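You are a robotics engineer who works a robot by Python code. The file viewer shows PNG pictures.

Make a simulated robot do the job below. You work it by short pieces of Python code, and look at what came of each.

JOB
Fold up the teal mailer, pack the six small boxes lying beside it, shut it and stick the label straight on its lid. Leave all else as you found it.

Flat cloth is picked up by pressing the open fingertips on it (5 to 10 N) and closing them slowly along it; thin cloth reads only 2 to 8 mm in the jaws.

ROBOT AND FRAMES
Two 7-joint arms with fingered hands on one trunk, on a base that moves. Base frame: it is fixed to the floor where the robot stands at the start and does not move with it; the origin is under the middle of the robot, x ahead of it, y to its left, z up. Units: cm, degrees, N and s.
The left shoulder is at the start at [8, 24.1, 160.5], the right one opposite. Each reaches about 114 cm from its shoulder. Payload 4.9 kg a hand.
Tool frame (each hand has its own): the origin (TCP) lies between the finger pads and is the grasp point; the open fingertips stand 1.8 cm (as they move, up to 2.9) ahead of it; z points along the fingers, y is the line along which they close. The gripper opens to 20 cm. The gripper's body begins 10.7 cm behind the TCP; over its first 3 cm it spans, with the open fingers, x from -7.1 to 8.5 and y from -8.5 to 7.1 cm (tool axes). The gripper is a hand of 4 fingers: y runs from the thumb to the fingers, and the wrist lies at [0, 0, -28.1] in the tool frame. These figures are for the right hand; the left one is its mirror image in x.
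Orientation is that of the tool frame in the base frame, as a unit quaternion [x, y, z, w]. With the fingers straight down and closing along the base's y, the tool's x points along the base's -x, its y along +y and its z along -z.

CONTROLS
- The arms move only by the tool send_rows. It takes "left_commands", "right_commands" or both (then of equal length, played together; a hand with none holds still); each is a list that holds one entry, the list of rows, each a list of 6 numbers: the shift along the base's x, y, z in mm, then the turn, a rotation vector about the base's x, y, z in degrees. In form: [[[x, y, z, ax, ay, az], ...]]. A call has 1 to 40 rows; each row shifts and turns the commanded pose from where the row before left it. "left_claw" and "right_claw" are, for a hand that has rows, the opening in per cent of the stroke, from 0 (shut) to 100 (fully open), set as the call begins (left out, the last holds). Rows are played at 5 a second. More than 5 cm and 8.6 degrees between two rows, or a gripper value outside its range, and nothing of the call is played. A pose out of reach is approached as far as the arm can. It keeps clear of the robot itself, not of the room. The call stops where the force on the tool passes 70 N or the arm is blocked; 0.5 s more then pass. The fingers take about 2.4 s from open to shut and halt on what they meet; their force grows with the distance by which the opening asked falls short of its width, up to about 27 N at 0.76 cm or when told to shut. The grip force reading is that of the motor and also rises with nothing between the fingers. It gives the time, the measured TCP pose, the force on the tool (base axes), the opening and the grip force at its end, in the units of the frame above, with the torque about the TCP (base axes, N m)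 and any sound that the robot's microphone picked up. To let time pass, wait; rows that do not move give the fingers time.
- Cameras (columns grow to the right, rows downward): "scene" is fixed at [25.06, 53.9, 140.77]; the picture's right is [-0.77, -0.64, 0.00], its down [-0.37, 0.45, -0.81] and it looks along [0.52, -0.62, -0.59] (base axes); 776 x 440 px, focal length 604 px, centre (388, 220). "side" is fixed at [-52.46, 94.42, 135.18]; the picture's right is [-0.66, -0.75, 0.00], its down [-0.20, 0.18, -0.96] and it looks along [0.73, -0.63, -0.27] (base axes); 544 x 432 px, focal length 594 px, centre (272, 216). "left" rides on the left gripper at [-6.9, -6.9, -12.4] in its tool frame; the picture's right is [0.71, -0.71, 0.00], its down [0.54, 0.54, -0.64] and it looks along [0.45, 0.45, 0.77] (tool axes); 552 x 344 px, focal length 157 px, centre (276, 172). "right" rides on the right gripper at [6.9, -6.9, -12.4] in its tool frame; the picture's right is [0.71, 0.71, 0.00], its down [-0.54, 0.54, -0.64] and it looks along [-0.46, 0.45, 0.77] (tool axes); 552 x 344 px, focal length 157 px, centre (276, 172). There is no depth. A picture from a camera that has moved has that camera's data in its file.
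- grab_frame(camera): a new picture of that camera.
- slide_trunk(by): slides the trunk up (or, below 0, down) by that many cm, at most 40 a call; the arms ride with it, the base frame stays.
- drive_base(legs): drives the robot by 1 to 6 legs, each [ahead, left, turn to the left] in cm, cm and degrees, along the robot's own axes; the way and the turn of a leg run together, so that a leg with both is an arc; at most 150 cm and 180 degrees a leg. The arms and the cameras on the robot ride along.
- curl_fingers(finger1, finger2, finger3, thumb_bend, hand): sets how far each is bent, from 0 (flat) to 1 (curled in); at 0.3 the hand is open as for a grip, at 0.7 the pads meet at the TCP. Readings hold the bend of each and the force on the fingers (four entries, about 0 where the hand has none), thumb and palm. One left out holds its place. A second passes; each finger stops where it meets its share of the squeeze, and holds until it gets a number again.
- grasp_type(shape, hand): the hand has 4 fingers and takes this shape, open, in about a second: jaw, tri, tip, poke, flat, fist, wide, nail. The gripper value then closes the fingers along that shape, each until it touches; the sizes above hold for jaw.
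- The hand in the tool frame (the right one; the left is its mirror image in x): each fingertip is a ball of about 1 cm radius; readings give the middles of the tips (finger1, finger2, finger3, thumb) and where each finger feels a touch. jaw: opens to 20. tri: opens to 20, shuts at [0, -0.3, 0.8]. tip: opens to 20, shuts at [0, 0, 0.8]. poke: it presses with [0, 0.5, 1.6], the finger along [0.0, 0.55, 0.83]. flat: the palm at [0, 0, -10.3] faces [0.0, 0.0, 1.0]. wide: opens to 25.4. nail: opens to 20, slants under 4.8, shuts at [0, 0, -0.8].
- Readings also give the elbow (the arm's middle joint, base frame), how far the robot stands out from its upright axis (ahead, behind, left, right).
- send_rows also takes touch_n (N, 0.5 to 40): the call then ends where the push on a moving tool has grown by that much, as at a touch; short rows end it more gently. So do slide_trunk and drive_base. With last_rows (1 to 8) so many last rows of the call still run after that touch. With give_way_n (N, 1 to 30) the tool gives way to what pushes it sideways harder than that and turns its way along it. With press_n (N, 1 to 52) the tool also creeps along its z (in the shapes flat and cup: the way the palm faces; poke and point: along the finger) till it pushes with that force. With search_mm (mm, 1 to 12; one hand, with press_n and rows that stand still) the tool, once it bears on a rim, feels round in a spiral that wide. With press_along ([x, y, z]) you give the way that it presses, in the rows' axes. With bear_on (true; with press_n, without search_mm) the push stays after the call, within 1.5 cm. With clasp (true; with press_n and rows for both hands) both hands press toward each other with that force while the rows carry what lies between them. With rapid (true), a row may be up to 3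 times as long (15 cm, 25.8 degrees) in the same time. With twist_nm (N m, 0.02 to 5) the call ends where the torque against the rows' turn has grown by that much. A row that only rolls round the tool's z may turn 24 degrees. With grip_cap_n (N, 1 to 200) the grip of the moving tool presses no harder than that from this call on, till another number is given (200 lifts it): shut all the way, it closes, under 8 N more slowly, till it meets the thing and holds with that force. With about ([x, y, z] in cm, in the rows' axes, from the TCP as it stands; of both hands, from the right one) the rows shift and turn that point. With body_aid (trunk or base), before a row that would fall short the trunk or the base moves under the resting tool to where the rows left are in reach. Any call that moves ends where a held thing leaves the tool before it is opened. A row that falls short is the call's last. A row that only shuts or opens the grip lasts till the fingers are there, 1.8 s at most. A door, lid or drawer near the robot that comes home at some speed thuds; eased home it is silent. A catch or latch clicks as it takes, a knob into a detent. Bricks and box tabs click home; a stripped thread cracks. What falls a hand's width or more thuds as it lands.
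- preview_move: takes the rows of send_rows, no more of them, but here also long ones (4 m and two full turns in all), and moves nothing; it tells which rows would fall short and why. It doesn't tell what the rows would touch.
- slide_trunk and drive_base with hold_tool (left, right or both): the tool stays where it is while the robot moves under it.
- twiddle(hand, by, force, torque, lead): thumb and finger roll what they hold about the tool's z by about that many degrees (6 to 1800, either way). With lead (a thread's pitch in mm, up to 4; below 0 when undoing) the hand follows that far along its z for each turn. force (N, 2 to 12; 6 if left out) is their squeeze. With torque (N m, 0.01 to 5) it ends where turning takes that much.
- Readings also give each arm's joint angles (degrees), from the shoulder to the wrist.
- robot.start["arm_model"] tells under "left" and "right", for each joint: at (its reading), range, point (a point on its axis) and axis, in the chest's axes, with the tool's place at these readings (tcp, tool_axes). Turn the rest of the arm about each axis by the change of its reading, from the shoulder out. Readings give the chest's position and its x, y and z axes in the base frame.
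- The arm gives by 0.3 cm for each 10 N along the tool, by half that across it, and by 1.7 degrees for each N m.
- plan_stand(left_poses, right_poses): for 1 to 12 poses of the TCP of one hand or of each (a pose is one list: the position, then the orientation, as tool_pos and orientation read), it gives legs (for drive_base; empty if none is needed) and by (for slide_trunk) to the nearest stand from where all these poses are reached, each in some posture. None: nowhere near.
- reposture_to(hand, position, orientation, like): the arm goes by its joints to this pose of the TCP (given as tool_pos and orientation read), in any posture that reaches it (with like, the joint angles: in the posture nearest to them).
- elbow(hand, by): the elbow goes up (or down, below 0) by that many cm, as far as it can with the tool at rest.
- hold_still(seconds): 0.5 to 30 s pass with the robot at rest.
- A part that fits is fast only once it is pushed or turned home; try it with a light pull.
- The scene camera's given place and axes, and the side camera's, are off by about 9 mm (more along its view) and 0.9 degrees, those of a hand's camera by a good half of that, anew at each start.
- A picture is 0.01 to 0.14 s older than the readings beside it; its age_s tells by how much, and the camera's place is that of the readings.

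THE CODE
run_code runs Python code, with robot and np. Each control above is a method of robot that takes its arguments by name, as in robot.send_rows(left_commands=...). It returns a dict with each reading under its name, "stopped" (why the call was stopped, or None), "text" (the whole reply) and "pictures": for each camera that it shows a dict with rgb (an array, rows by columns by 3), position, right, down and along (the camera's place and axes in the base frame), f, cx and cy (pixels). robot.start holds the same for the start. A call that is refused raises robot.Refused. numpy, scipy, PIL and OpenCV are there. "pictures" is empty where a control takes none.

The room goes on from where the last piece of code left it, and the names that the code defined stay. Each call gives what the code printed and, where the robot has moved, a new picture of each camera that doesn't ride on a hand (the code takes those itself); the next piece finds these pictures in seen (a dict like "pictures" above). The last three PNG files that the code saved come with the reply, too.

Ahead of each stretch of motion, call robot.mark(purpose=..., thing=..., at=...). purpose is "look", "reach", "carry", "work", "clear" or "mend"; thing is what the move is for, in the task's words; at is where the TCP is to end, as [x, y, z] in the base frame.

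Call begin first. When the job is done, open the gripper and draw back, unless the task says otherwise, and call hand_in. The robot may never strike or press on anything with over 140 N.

Request:
begin()

```text
The code runs in /workdir/runs/start0.
clock: 0.0
left_tool_pos: [49.65, -2.18, 101.03]
left_orientation: [0.0, 1.0, 0.001, -0.001]
left_wrist_force: [0.1, 0.4, -0.7]
left_wrist_torque: [-0.02, 0.0, 0.0]
left_grip_width: 19.96
left_grasp_force: 0.0
left_shape: jaw
left_bend: [0.3, 0.3, 0.3, 0.3]
left_finger forces: [0.0, 0.0, 0.0, 0.0, 0.1, 0.0]
left_fingertips: [[-10.95, 0.06, 0.74], [-0.07, 10.96, 0.84], [11.05, 0.03, 0.8], [-0.01, -10.95, 0.82]]
left_joint angles: [-30.3, 6.9, -2.1, 106.7, 0.2, -113.5, 122.6]
left_elbow: [15.86, 19.2, 116.71]
right_tool_pos: [48.01, -47.83, 97.95]
right_orientation: [0.0, 1.0, 0.002, -0.001]
right_wrist_force: [0.0, 0.2, 0.1]
right_wrist_torque: [0.0, -0.02, 0.0]
right_grip_width: 20.0
right_grasp_force: 0.0
right_shape: jaw
right_bend: [0.3, 0.3, 0.3, 0.3]
right_finger forces: [0.0, 0.0, 0.0, 0.0, 0.0, 0.1]
right_fingertips: [[10.95, -0.01, 0.78], [0.04, 10.89, 0.78], [-10.94, 0.04, 0.77], [-0.02, -11.11, 0.91]]
right_joint angles: [15.9, 2.5, 15.3, 107.6, -0.7, -109.9, -121.4]
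right_elbow: [13.51, -26.93, 115.73]
trunk travel left (down, up): [-62.3, 21.7]
robot x, y, heading: [0.28, -0.19, -0.1]
stands out: [61.8, 30.0, 34.6, 59.9]
chest position: [0.31, -0.22, 160.46]
chest axes: [[1.0, 0.0, -0.0027], [0.0, 1.0, 0.0013], [0.0027, -0.0013, 1.0]]
at 0 s; pictures: scene, side
```

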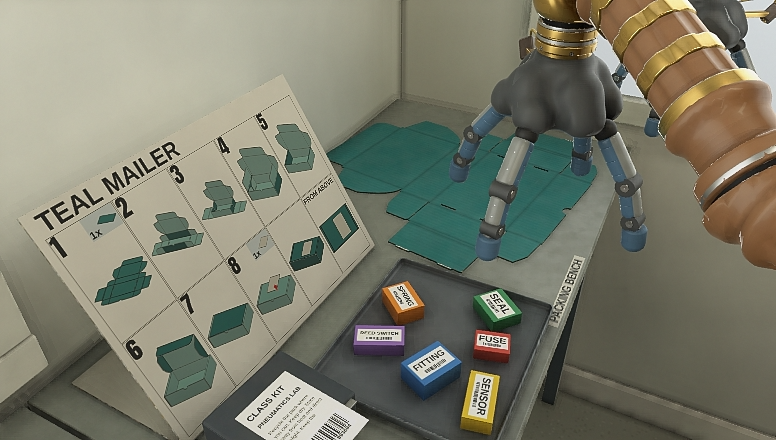

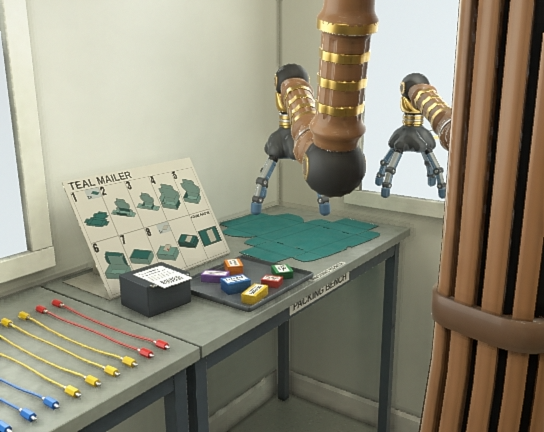

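```python
import numpy as np, cv2, os
from PIL import Image
print(robot.start.keys())
print(robot.start['arm_model'])
P={}
for c in ['scene','side','left','right']:
    r=robot.grab_frame(camera=c)
    p=r['pictures'][c]; P[c]=p
    print(c,{k:v for k,v in p.items() if k!='rgb'})
def up(img,s,box=None):
    im=Image.fromarray(img.astype(np.uint8))
    if box: im=im.crop(box)
    return im.resize((int(im.width*s),int(im.height*s)),Image.LANCZOS)
up(P['scene']['rgb'],4,(0,60,400,440)).save('a.png')
up(P['left']['rgb'],3).save('b.png')
up(P['right']['rgb'],3).save('c.png')
print(os.getcwd())
```

```text
dict_keys(['stopped', 'text', 'clock', 'left_tool_pos', 'left_orientation', 'left_wrist_force', 'left_wrist_torque', 'left_grip_width', 'left_grasp_force', 'left_shape', 'left_bend', 'left_finger forces', 'left_fingertips', 'left_joint angles', 'left_elbow', 'right_tool_pos', 'right_orientation', 'right_wrist_force', 'right_wrist_torque', 'right_grip_width', 'right_grasp_force', 'right_shape', 'right_bend', 'right_finger forces', 'right_fingertips', 'right_joint angles', 'right_elbow', 'trunk travel left (down, up)', 'robot x, y, heading', 'stands out', 'chest position', 'chest axes', 'pictures', 'arm_model'])
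{'left': {'at': [-30.33, 6.85, -2.15, 106.7, 0.24, -113.46, 122.56], 'range': [[-107.0, 107.0], [-66.0, 124.0], [-147.0, 147.0], [2.0, 147.0], [-164.0, 164.0], [-115.0, 115.0], [-172.0, 172.0]], 'point': [[7.53, 24.32, 11.03], [7.56, 24.3, 0.0], [8.98, 23.48, -13.31], [15.75, 19.34, -43.87], [27.36, 11.95, -42.35], [49.01, -1.88, -31.06], [49.04, -1.89, -38.06]], 'axis': [[-0.0027, 0.0013, 1.0], [-0.5049, -0.8632, -0.0003], [-0.1057, 0.0616, 0.9925], [-0.5367, -0.8438, -0.0048], [-0.7714, 0.493, -0.4024], [-0.5381, -0.8429, -0.001], [-0.0045, 0.0016, 1.0]], 'slides': [False, False, False, False, False, False, False], 'tcp': [49.14, -1.93, -59.13], 'tool_axes': [[-1.0, 0.0, -0.0045], [0.0, 1.0, -0.0016], [0.0045, -0.0016, -1.0]]}, 'right': {'at': [15.87, 2.46, 15.28, 107.59, -0.65, -109.87, -121.37], 'range': [[-107.0, 107.0], [-66.0, 124.0], [-147.0, 147.0], [2.0, 147.0], [-164.0, 164.0], [-115.0, 115.0], [-172.0, 172.0]], 'point': [[7.53, -23.87, 11.1], [7.56, -23.88, 0.07], [8.15, -24.06, -13.34], [13.07, -26.61, -44.42], [24.9, -33.76, -43.76], [47.4, -47.49, -34.1], [47.43, -47.5, -41.1]], 'axis': [[0.0027, -0.0013, -1.0], [-0.2735, -0.9619, 0.0005], [0.0441, -0.0131, -0.9989], [-0.5171, -0.8559, -0.0116], [0.8016, -0.4889, 0.3442], [-0.5205, -0.8539, -0.0009], [0.0044, -0.0017, -1.0]], 'slides': [False, False, False, False, False, False, False], 'tcp': [47.52, -47.54, -62.17], 'tool_axes': [[-1.0, -0.0001, -0.0044], [-0.0001, 1.0, -0.0017], [0.0044, -0.0017, -1.0]]}}
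scene {'position': array([ 25.06,  53.9 , 140.77]), 'right': array([-0.7691, -0.6391,  0.    ]), 'down': array([-0.3743,  0.4504, -0.8106]), 'along': array([ 0.5181, -0.6234, -0.5856]), 'f': 604.4, 'cx': 388.0, 'cy': 220.0, 'age_s': 0.046}
side {'position': array([-52.46,  94.42, 135.18]), 'right': array([-0.6574, -0.7535,  0.    ]), 'down': array([-0.2034,  0.1775, -0.9629]), 'along': array([ 0.7255, -0.633 , -0.2699]), 'f': 593.5, 'cx': 272.0, 'cy': 216.0, 'age_s': 0.046}
left {'position': array([ 56.77,  -9.06, 113.39]), 'right': array([-0.7068, -0.7074, -0.0011]), 'down': array([-0.5411,  0.5397,  0.6449]), 'along': array([-0.4556,  0.4564, -0.7643]), 'f': 157.0, 'cx': 276.0, 'cy': 172.0, 'age_s': 0.023}
right {'position': array([ 41.16, -54.75, 110.43]), 'right': array([-0.7075,  0.7067,  0.0018]), 'down': array([0.5417, 0.5407, 0.6436]), 'along': array([ 0.4539,  0.4563, -0.7654]), 'f': 157.0, 'cx': 276.0, 'cy': 172.0, 'age_s': 0.023}
/workdir/runs/start0
at 0 s; pictures: a.png, b.png, c.png
```

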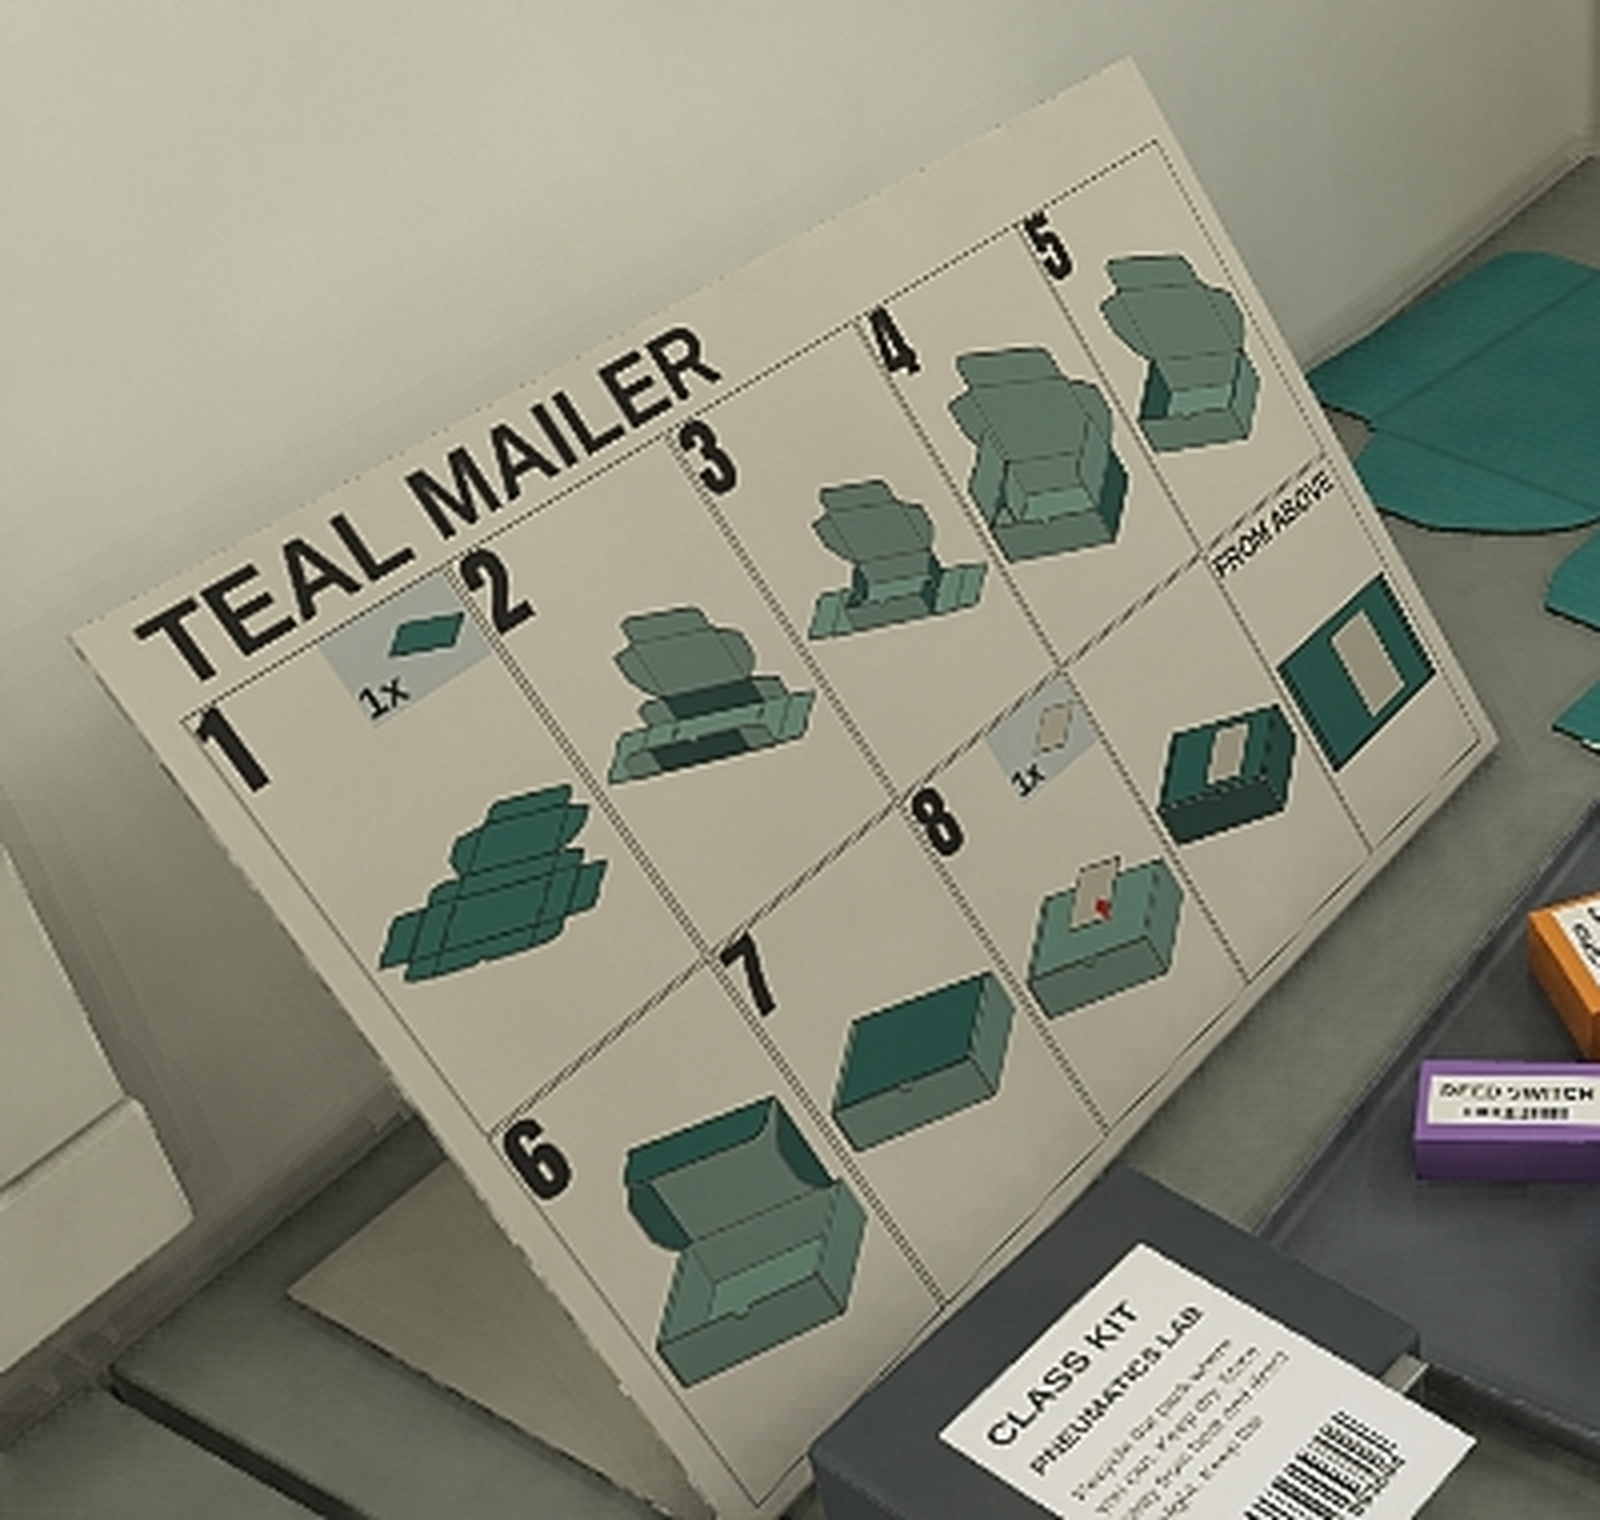

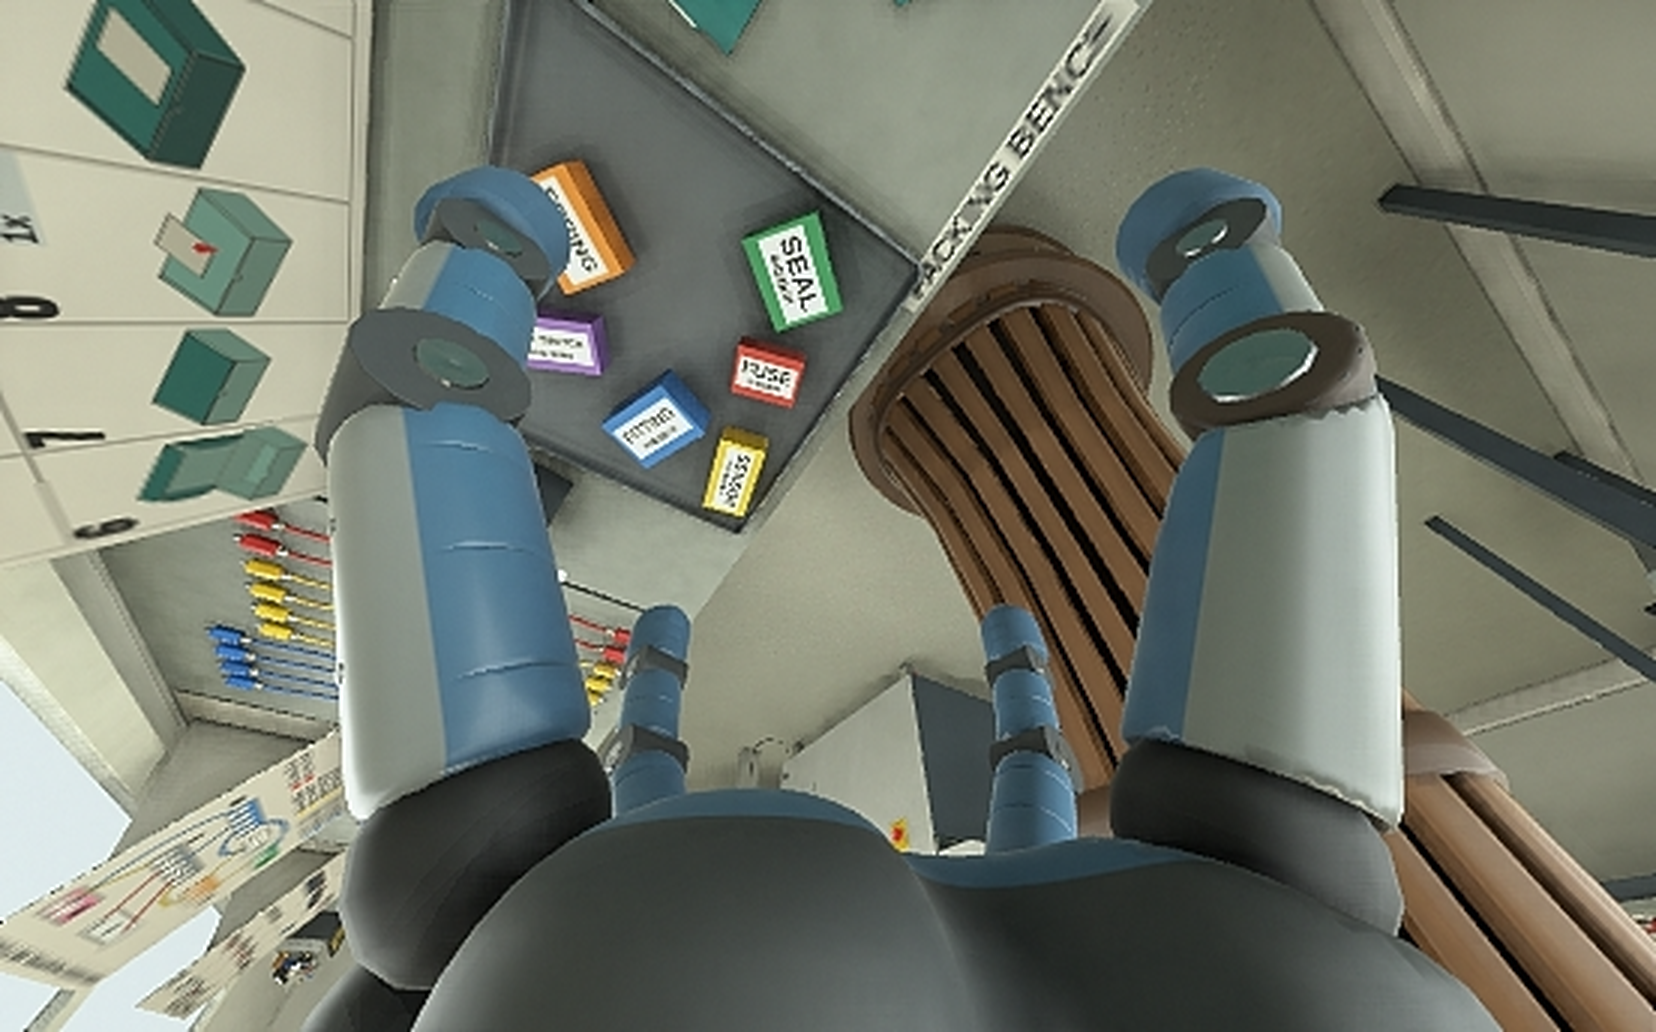

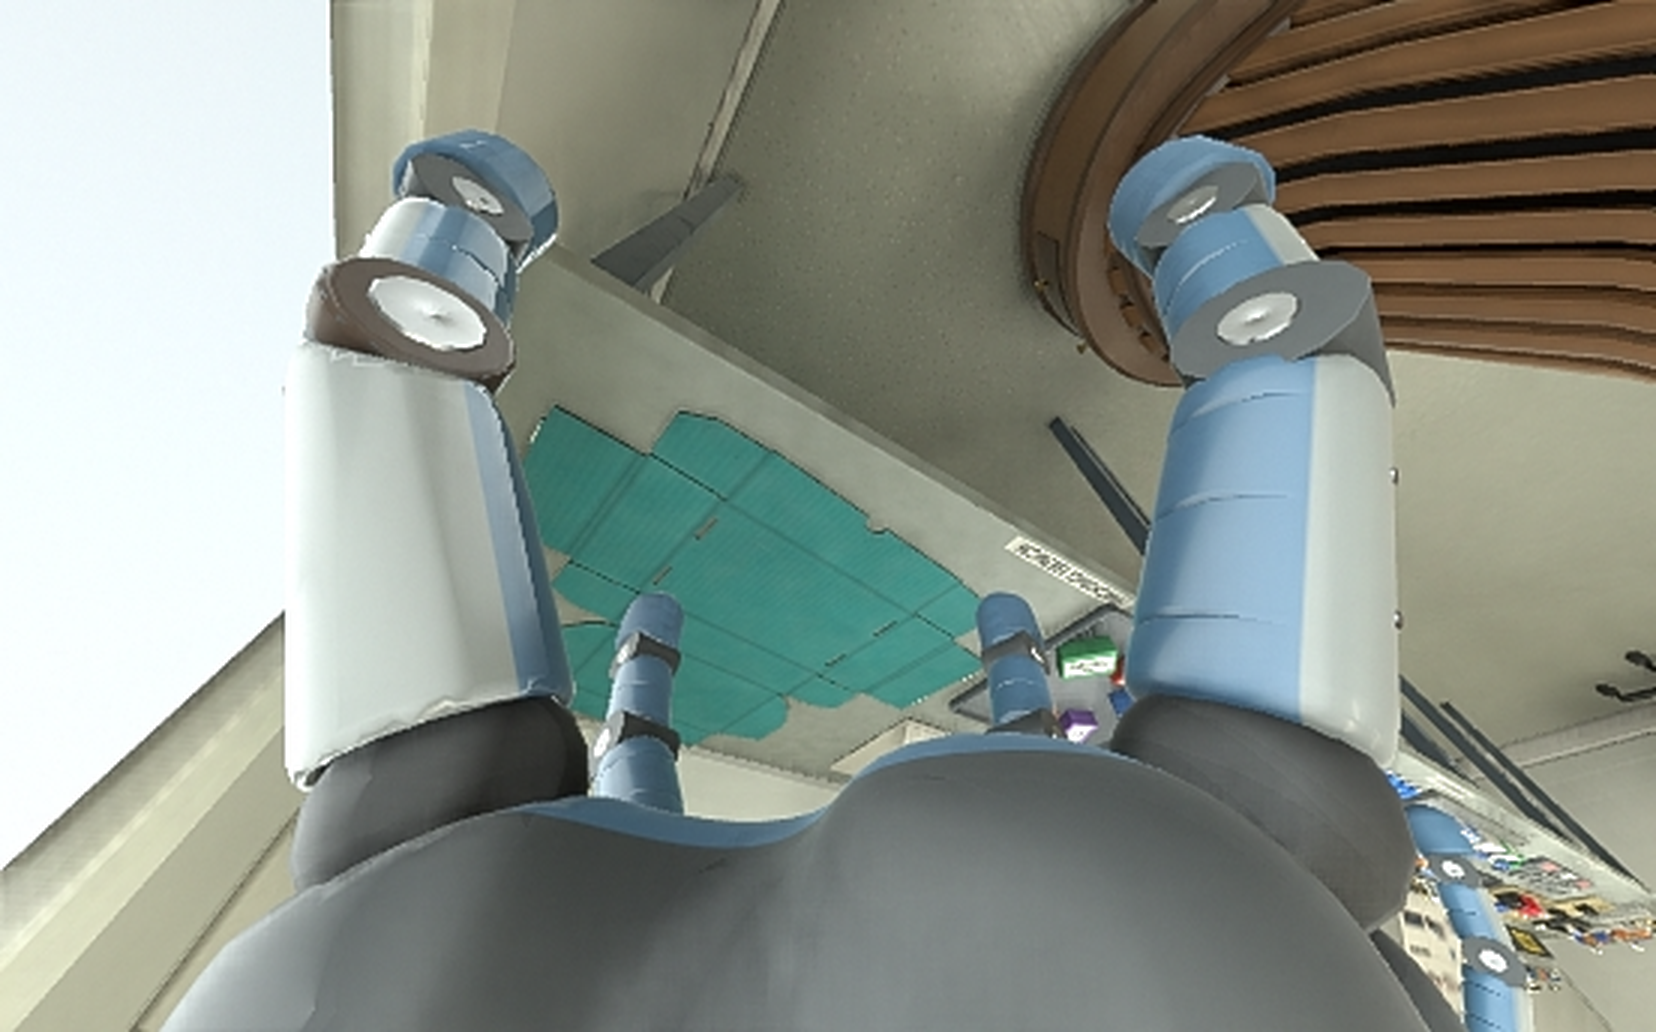

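```python
src=np.float32([[68/4,60+637/4],[1131/4,60+57/4],[1497/4,60+741/4],[752/4,60+1545/4]])
# use inner frame corners
src=np.float32([[181/4,60+721/4],[1157/4,60+141/4],[1480/4,60+741/4],[757/4,60+1505/4]])
dst=np.float32([[0,0],[2000,0],[2000,1100],[0,1100]])
H=cv2.getPerspectiveTransform(src,dst)
out=cv2.warpPerspective(P['scene']['rgb'],H,(2000,1100),flags=cv2.INTER_CUBIC)
Image.fromarray(out).save('a.png')
up(P['scene']['rgb'],4,(320,90,640,440)).save('b.png')
up(P['side']['rgb'],5,(100,190,420,340)).save('c.png')
```

```text
at 0 s; pictures: a.png, b.png, c.png
```

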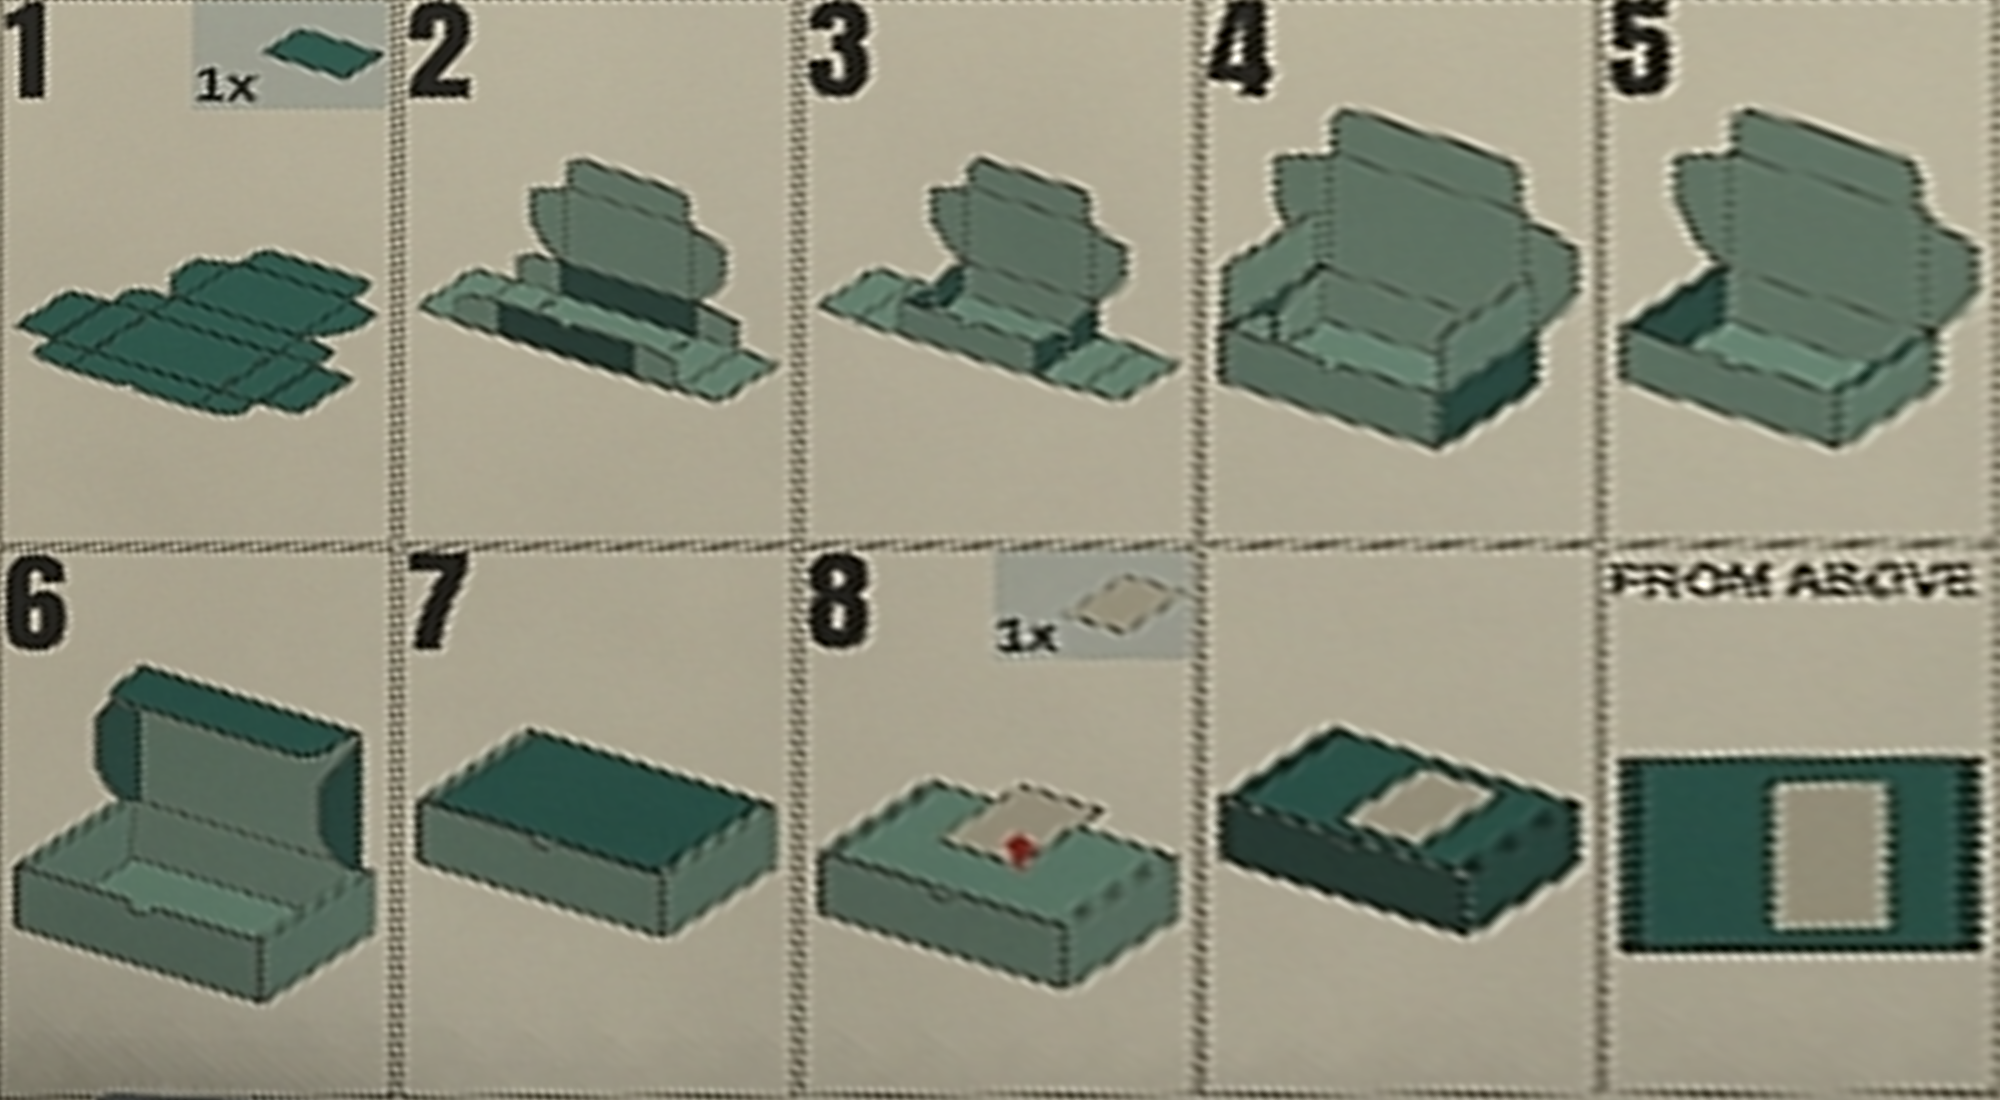

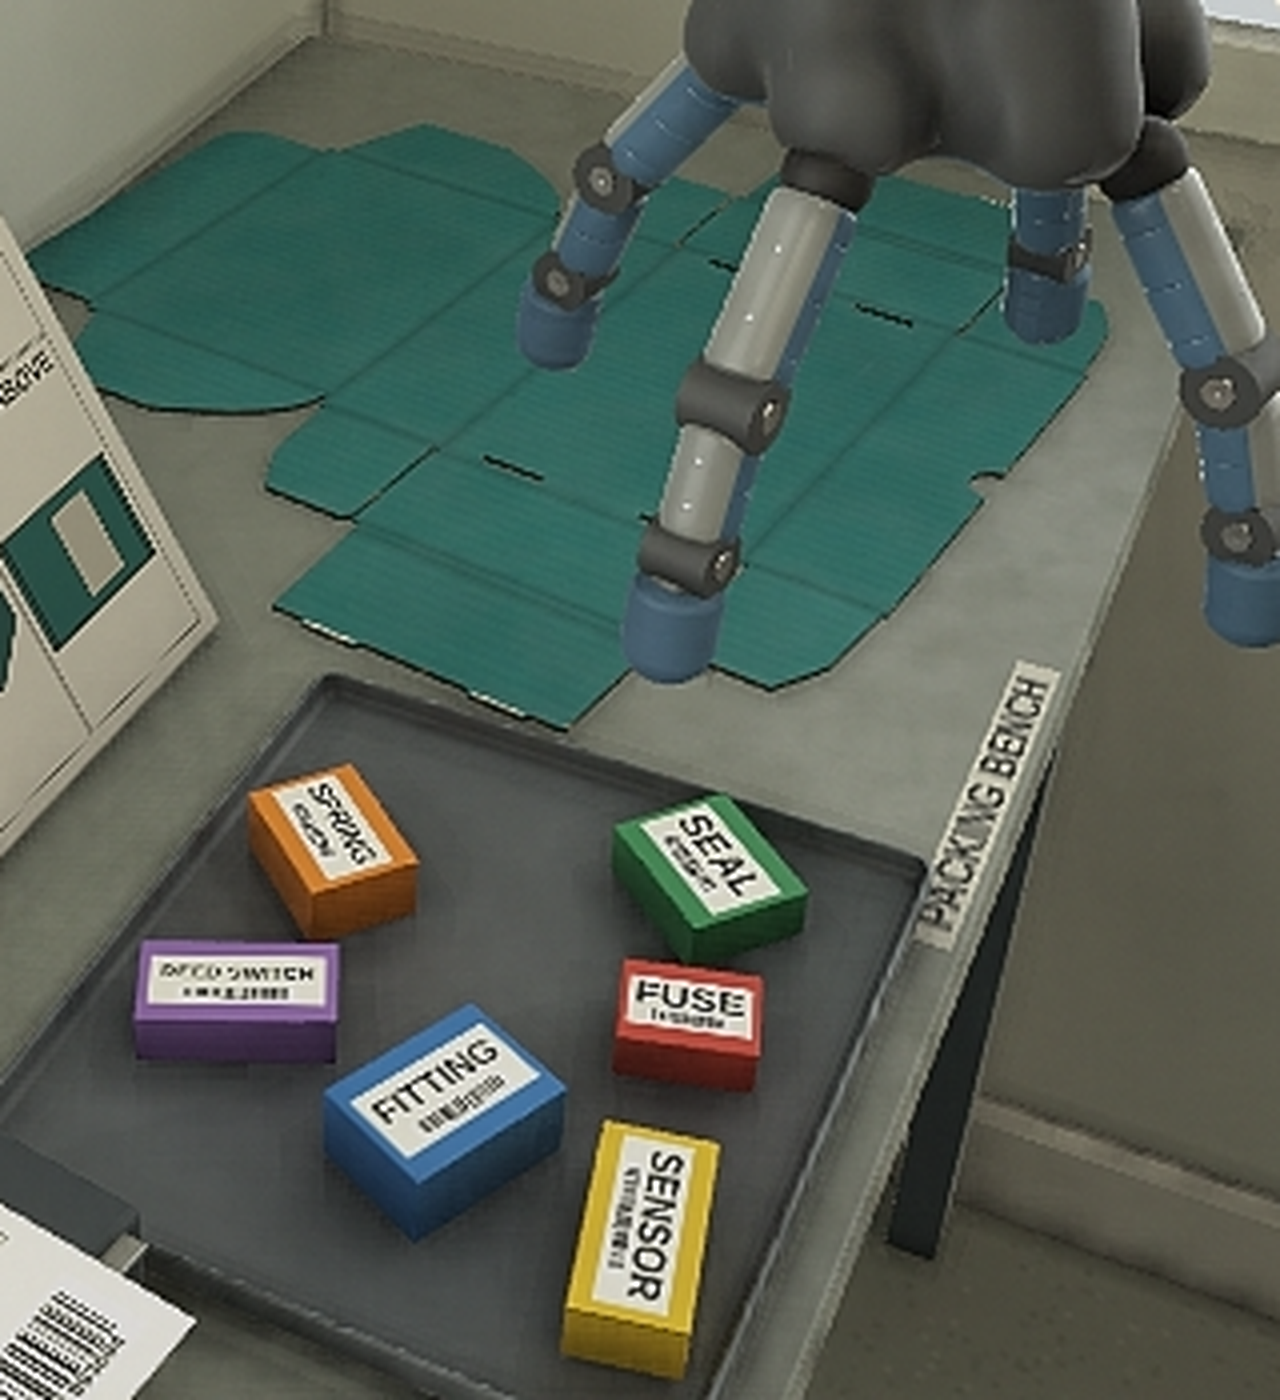

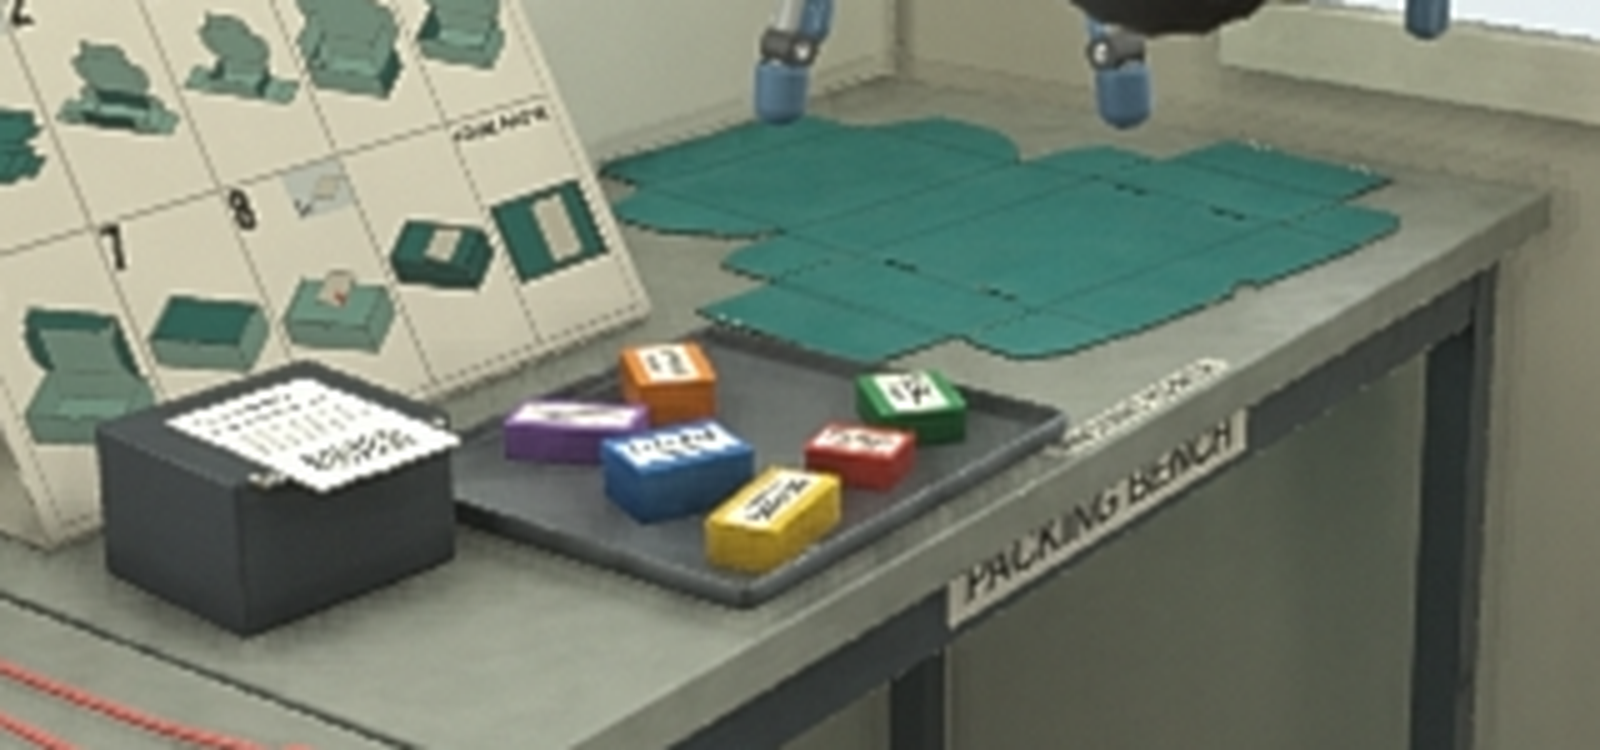

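```python
from scipy.spatial.transform import Rotation as Rot
from scipy.optimize import least_squares
def ray(p,u,v):
    d=p['along']+p['right']*(u-p['cx'])/p['f']+p['down']*(v-p['cy'])/p['f']
    return d/np.linalg.norm(d)
def proj(p,X):
    X=np.asarray(X,float)-p['position']
    z=X@p['along']
    return np.stack([p['cx']+p['f']*(X@p['right'])/z,p['cy']+p['f']*(X@p['down'])/z],-1)
def tri(obs):
    A=np.zeros((3,3));b=np.zeros(3)
    for p,u,v in obs:
        d=ray(p,u,v);M=np.eye(3)-np.outer(d,d);A+=M;b+=M@p['position']
    X=np.linalg.solve(A,b)
    return X,[np.round(proj(p,X)-[u,v],1) for p,u,v in obs]
def onz(p,u,v,z):
    d=ray(p,u,v);return p['position']+d*(z-p['position'][2])/d[2]
S=lambda x,y:(P['scene'],320+x/4,90+y/4)
D=lambda x,y:(P['side'],100+x/5,190+y/5)
R_=lambda x,y:(P['right'],x/3,y/3)
L_=lambda x,y:(P['left'],x/3,y/3)
print(tri([S(513,467),D(900,265),R_(836,662)]))
print(tri([S(885,315),D(1228,213),R_(707,529)]))
print(tri([S(568,728),D(880,359),L_(729,53)]))
print(tri([S(925,865),D(1065,415),L_(918,268)]))
print(tri([S(273,607),D(697,315)]))
def topview(p,z,x0,x1,y0,y1,s=20):
    # image: up=+x, left=+y
    xs=np.arange(x1,x0,-1/s)-0.5/s; ys=np.arange(y1,y0,-1/s)-0.5/s
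    Y,X=np.meshgrid(ys,xs)
    pts=np.stack([X,Y,np.full_like(X,z)],-1)
    uv=proj(p,pts).astype(np.float32)-0.5
    img=cv2.remap(p['rgb'].astype(np.uint8),uv[...,0],uv[...,1],cv2.INTER_CUBIC)
    behind=((pts-p['position'])@p['along'])<0
    img[behind]=0
    img=np.ascontiguousarray(img)
    for x in range(int(np.ceil(x0/5))*5,int(x1)+1,5):
        r=int((x1-x)*s); cv2.line(img,(0,r),(14,r),(255,255,0),1); cv2.putText(img,str(x),(16,r+4),0,0.5,(255,255,0),1)
        for y in range(int(np.ceil(y0/5))*5,int(y1)+1,5):
            c=int((y1-y)*s); cv2.drawMarker(img,(c,r),(255,255,0),cv2.MARKER_CROSS,5,1)
    for y in range(int(np.ceil(y0/5))*5,int(y1)+1,5):
        c=int((y1-y)*s); cv2.line(img,(c,0),(c,14),(255,255,0),1); cv2.putText(img,str(y),(c-12,28),0,0.5,(255,255,0),1)
    return Image.fromarray(img)
```

```text
(array([ 73.98936349, -20.20992402,  79.49006727]), [array([-5.5,  1.9]), array([ 2.7, -2. ]), array([ 0.6, -0.9])])
(array([ 67.68879259, -42.69075127,  79.50843017]), [array([-5.2,  1.1]), array([ 2.8, -1.4]), array([ 1.1, -0.6])])
(array([61.96691618, -7.37380079, 79.5177728 ]), [array([-4.1,  1.4]), array([ 1.4, -1. ]), array([1.8, 0.9])])
(array([47.55127056, -7.89401847, 80.48263837]), [array([-6.3,  3. ]), array([ 3.3, -1.7]), array([0.1, 0.7])])
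(array([75.89892411, -6.12372581, 78.86785294]), [array([-4.7,  3.1]), array([ 2.8, -1.6])])
at 0 s; pictures: none, as the robot has not moved
```

```python
def Tm(r,h):
    return np.array(r[h+'_tool_pos']),Rot.from_quat(r[h+'_orientation']).as_matrix()
def tips(r,h):
    p,R=Tm(r,h); return np.array(r[h+'_fingertips'])@R.T+p
r0=robot.start
for h in ['left','right']:
    t=tips(r0,h); print(h,t.round(2)); print('scene',proj(P['scene'],t).round(1)); print('side',proj(P['side'],t).round(1))
    print('own',proj(P[h],t).round(1)*3)
im=up(P['side']['rgb'],6,(240,110,460,230)); im.save('c.png')
topview(P['scene'],79.5,40,110,-70,45,s=15).save('a.png')
topview(P['right'],79.5,45,110,-65,0,s=20).save('b.png')
```

```text
left [[ 60.6   -2.12 100.27]
 [ 49.72   8.78 100.21]
 [ 38.6   -2.15 100.25]
 [ 49.66 -13.13 100.19]]
scene [[454.4 175.3]
 [480.3 251.1]
 [621.8 243.3]
 [572.6 169.8]]
side [[265.8 190.7]
 [260.6 206. ]
 [328.1 207.2]
 [326.4 191.9]]
own [[ 515.4  237. ]
 [ 660.3  624.6]
 [1002.9  627.6]
 [1153.2  234.3]]
right [[ 37.06 -47.84  97.19]
 [ 47.97 -36.94  97.21]
 [ 58.95 -47.79  97.16]
 [ 48.03 -58.94  97.  ]]
scene [[742.4 124.8]
 [648.  128.8]
 [608.9  88.7]
 [693.1  85.9]]
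side [[445.6 191.3]
 [389.6 190.4]
 [383.1 179. ]
 [434.9 180.1]]
own [[1148.1  227.4]
 [ 999.   622.2]
 [ 658.8  622.8]
 [ 506.4  221.4]]
at 0 s; pictures: c.png, a.png, b.png
```

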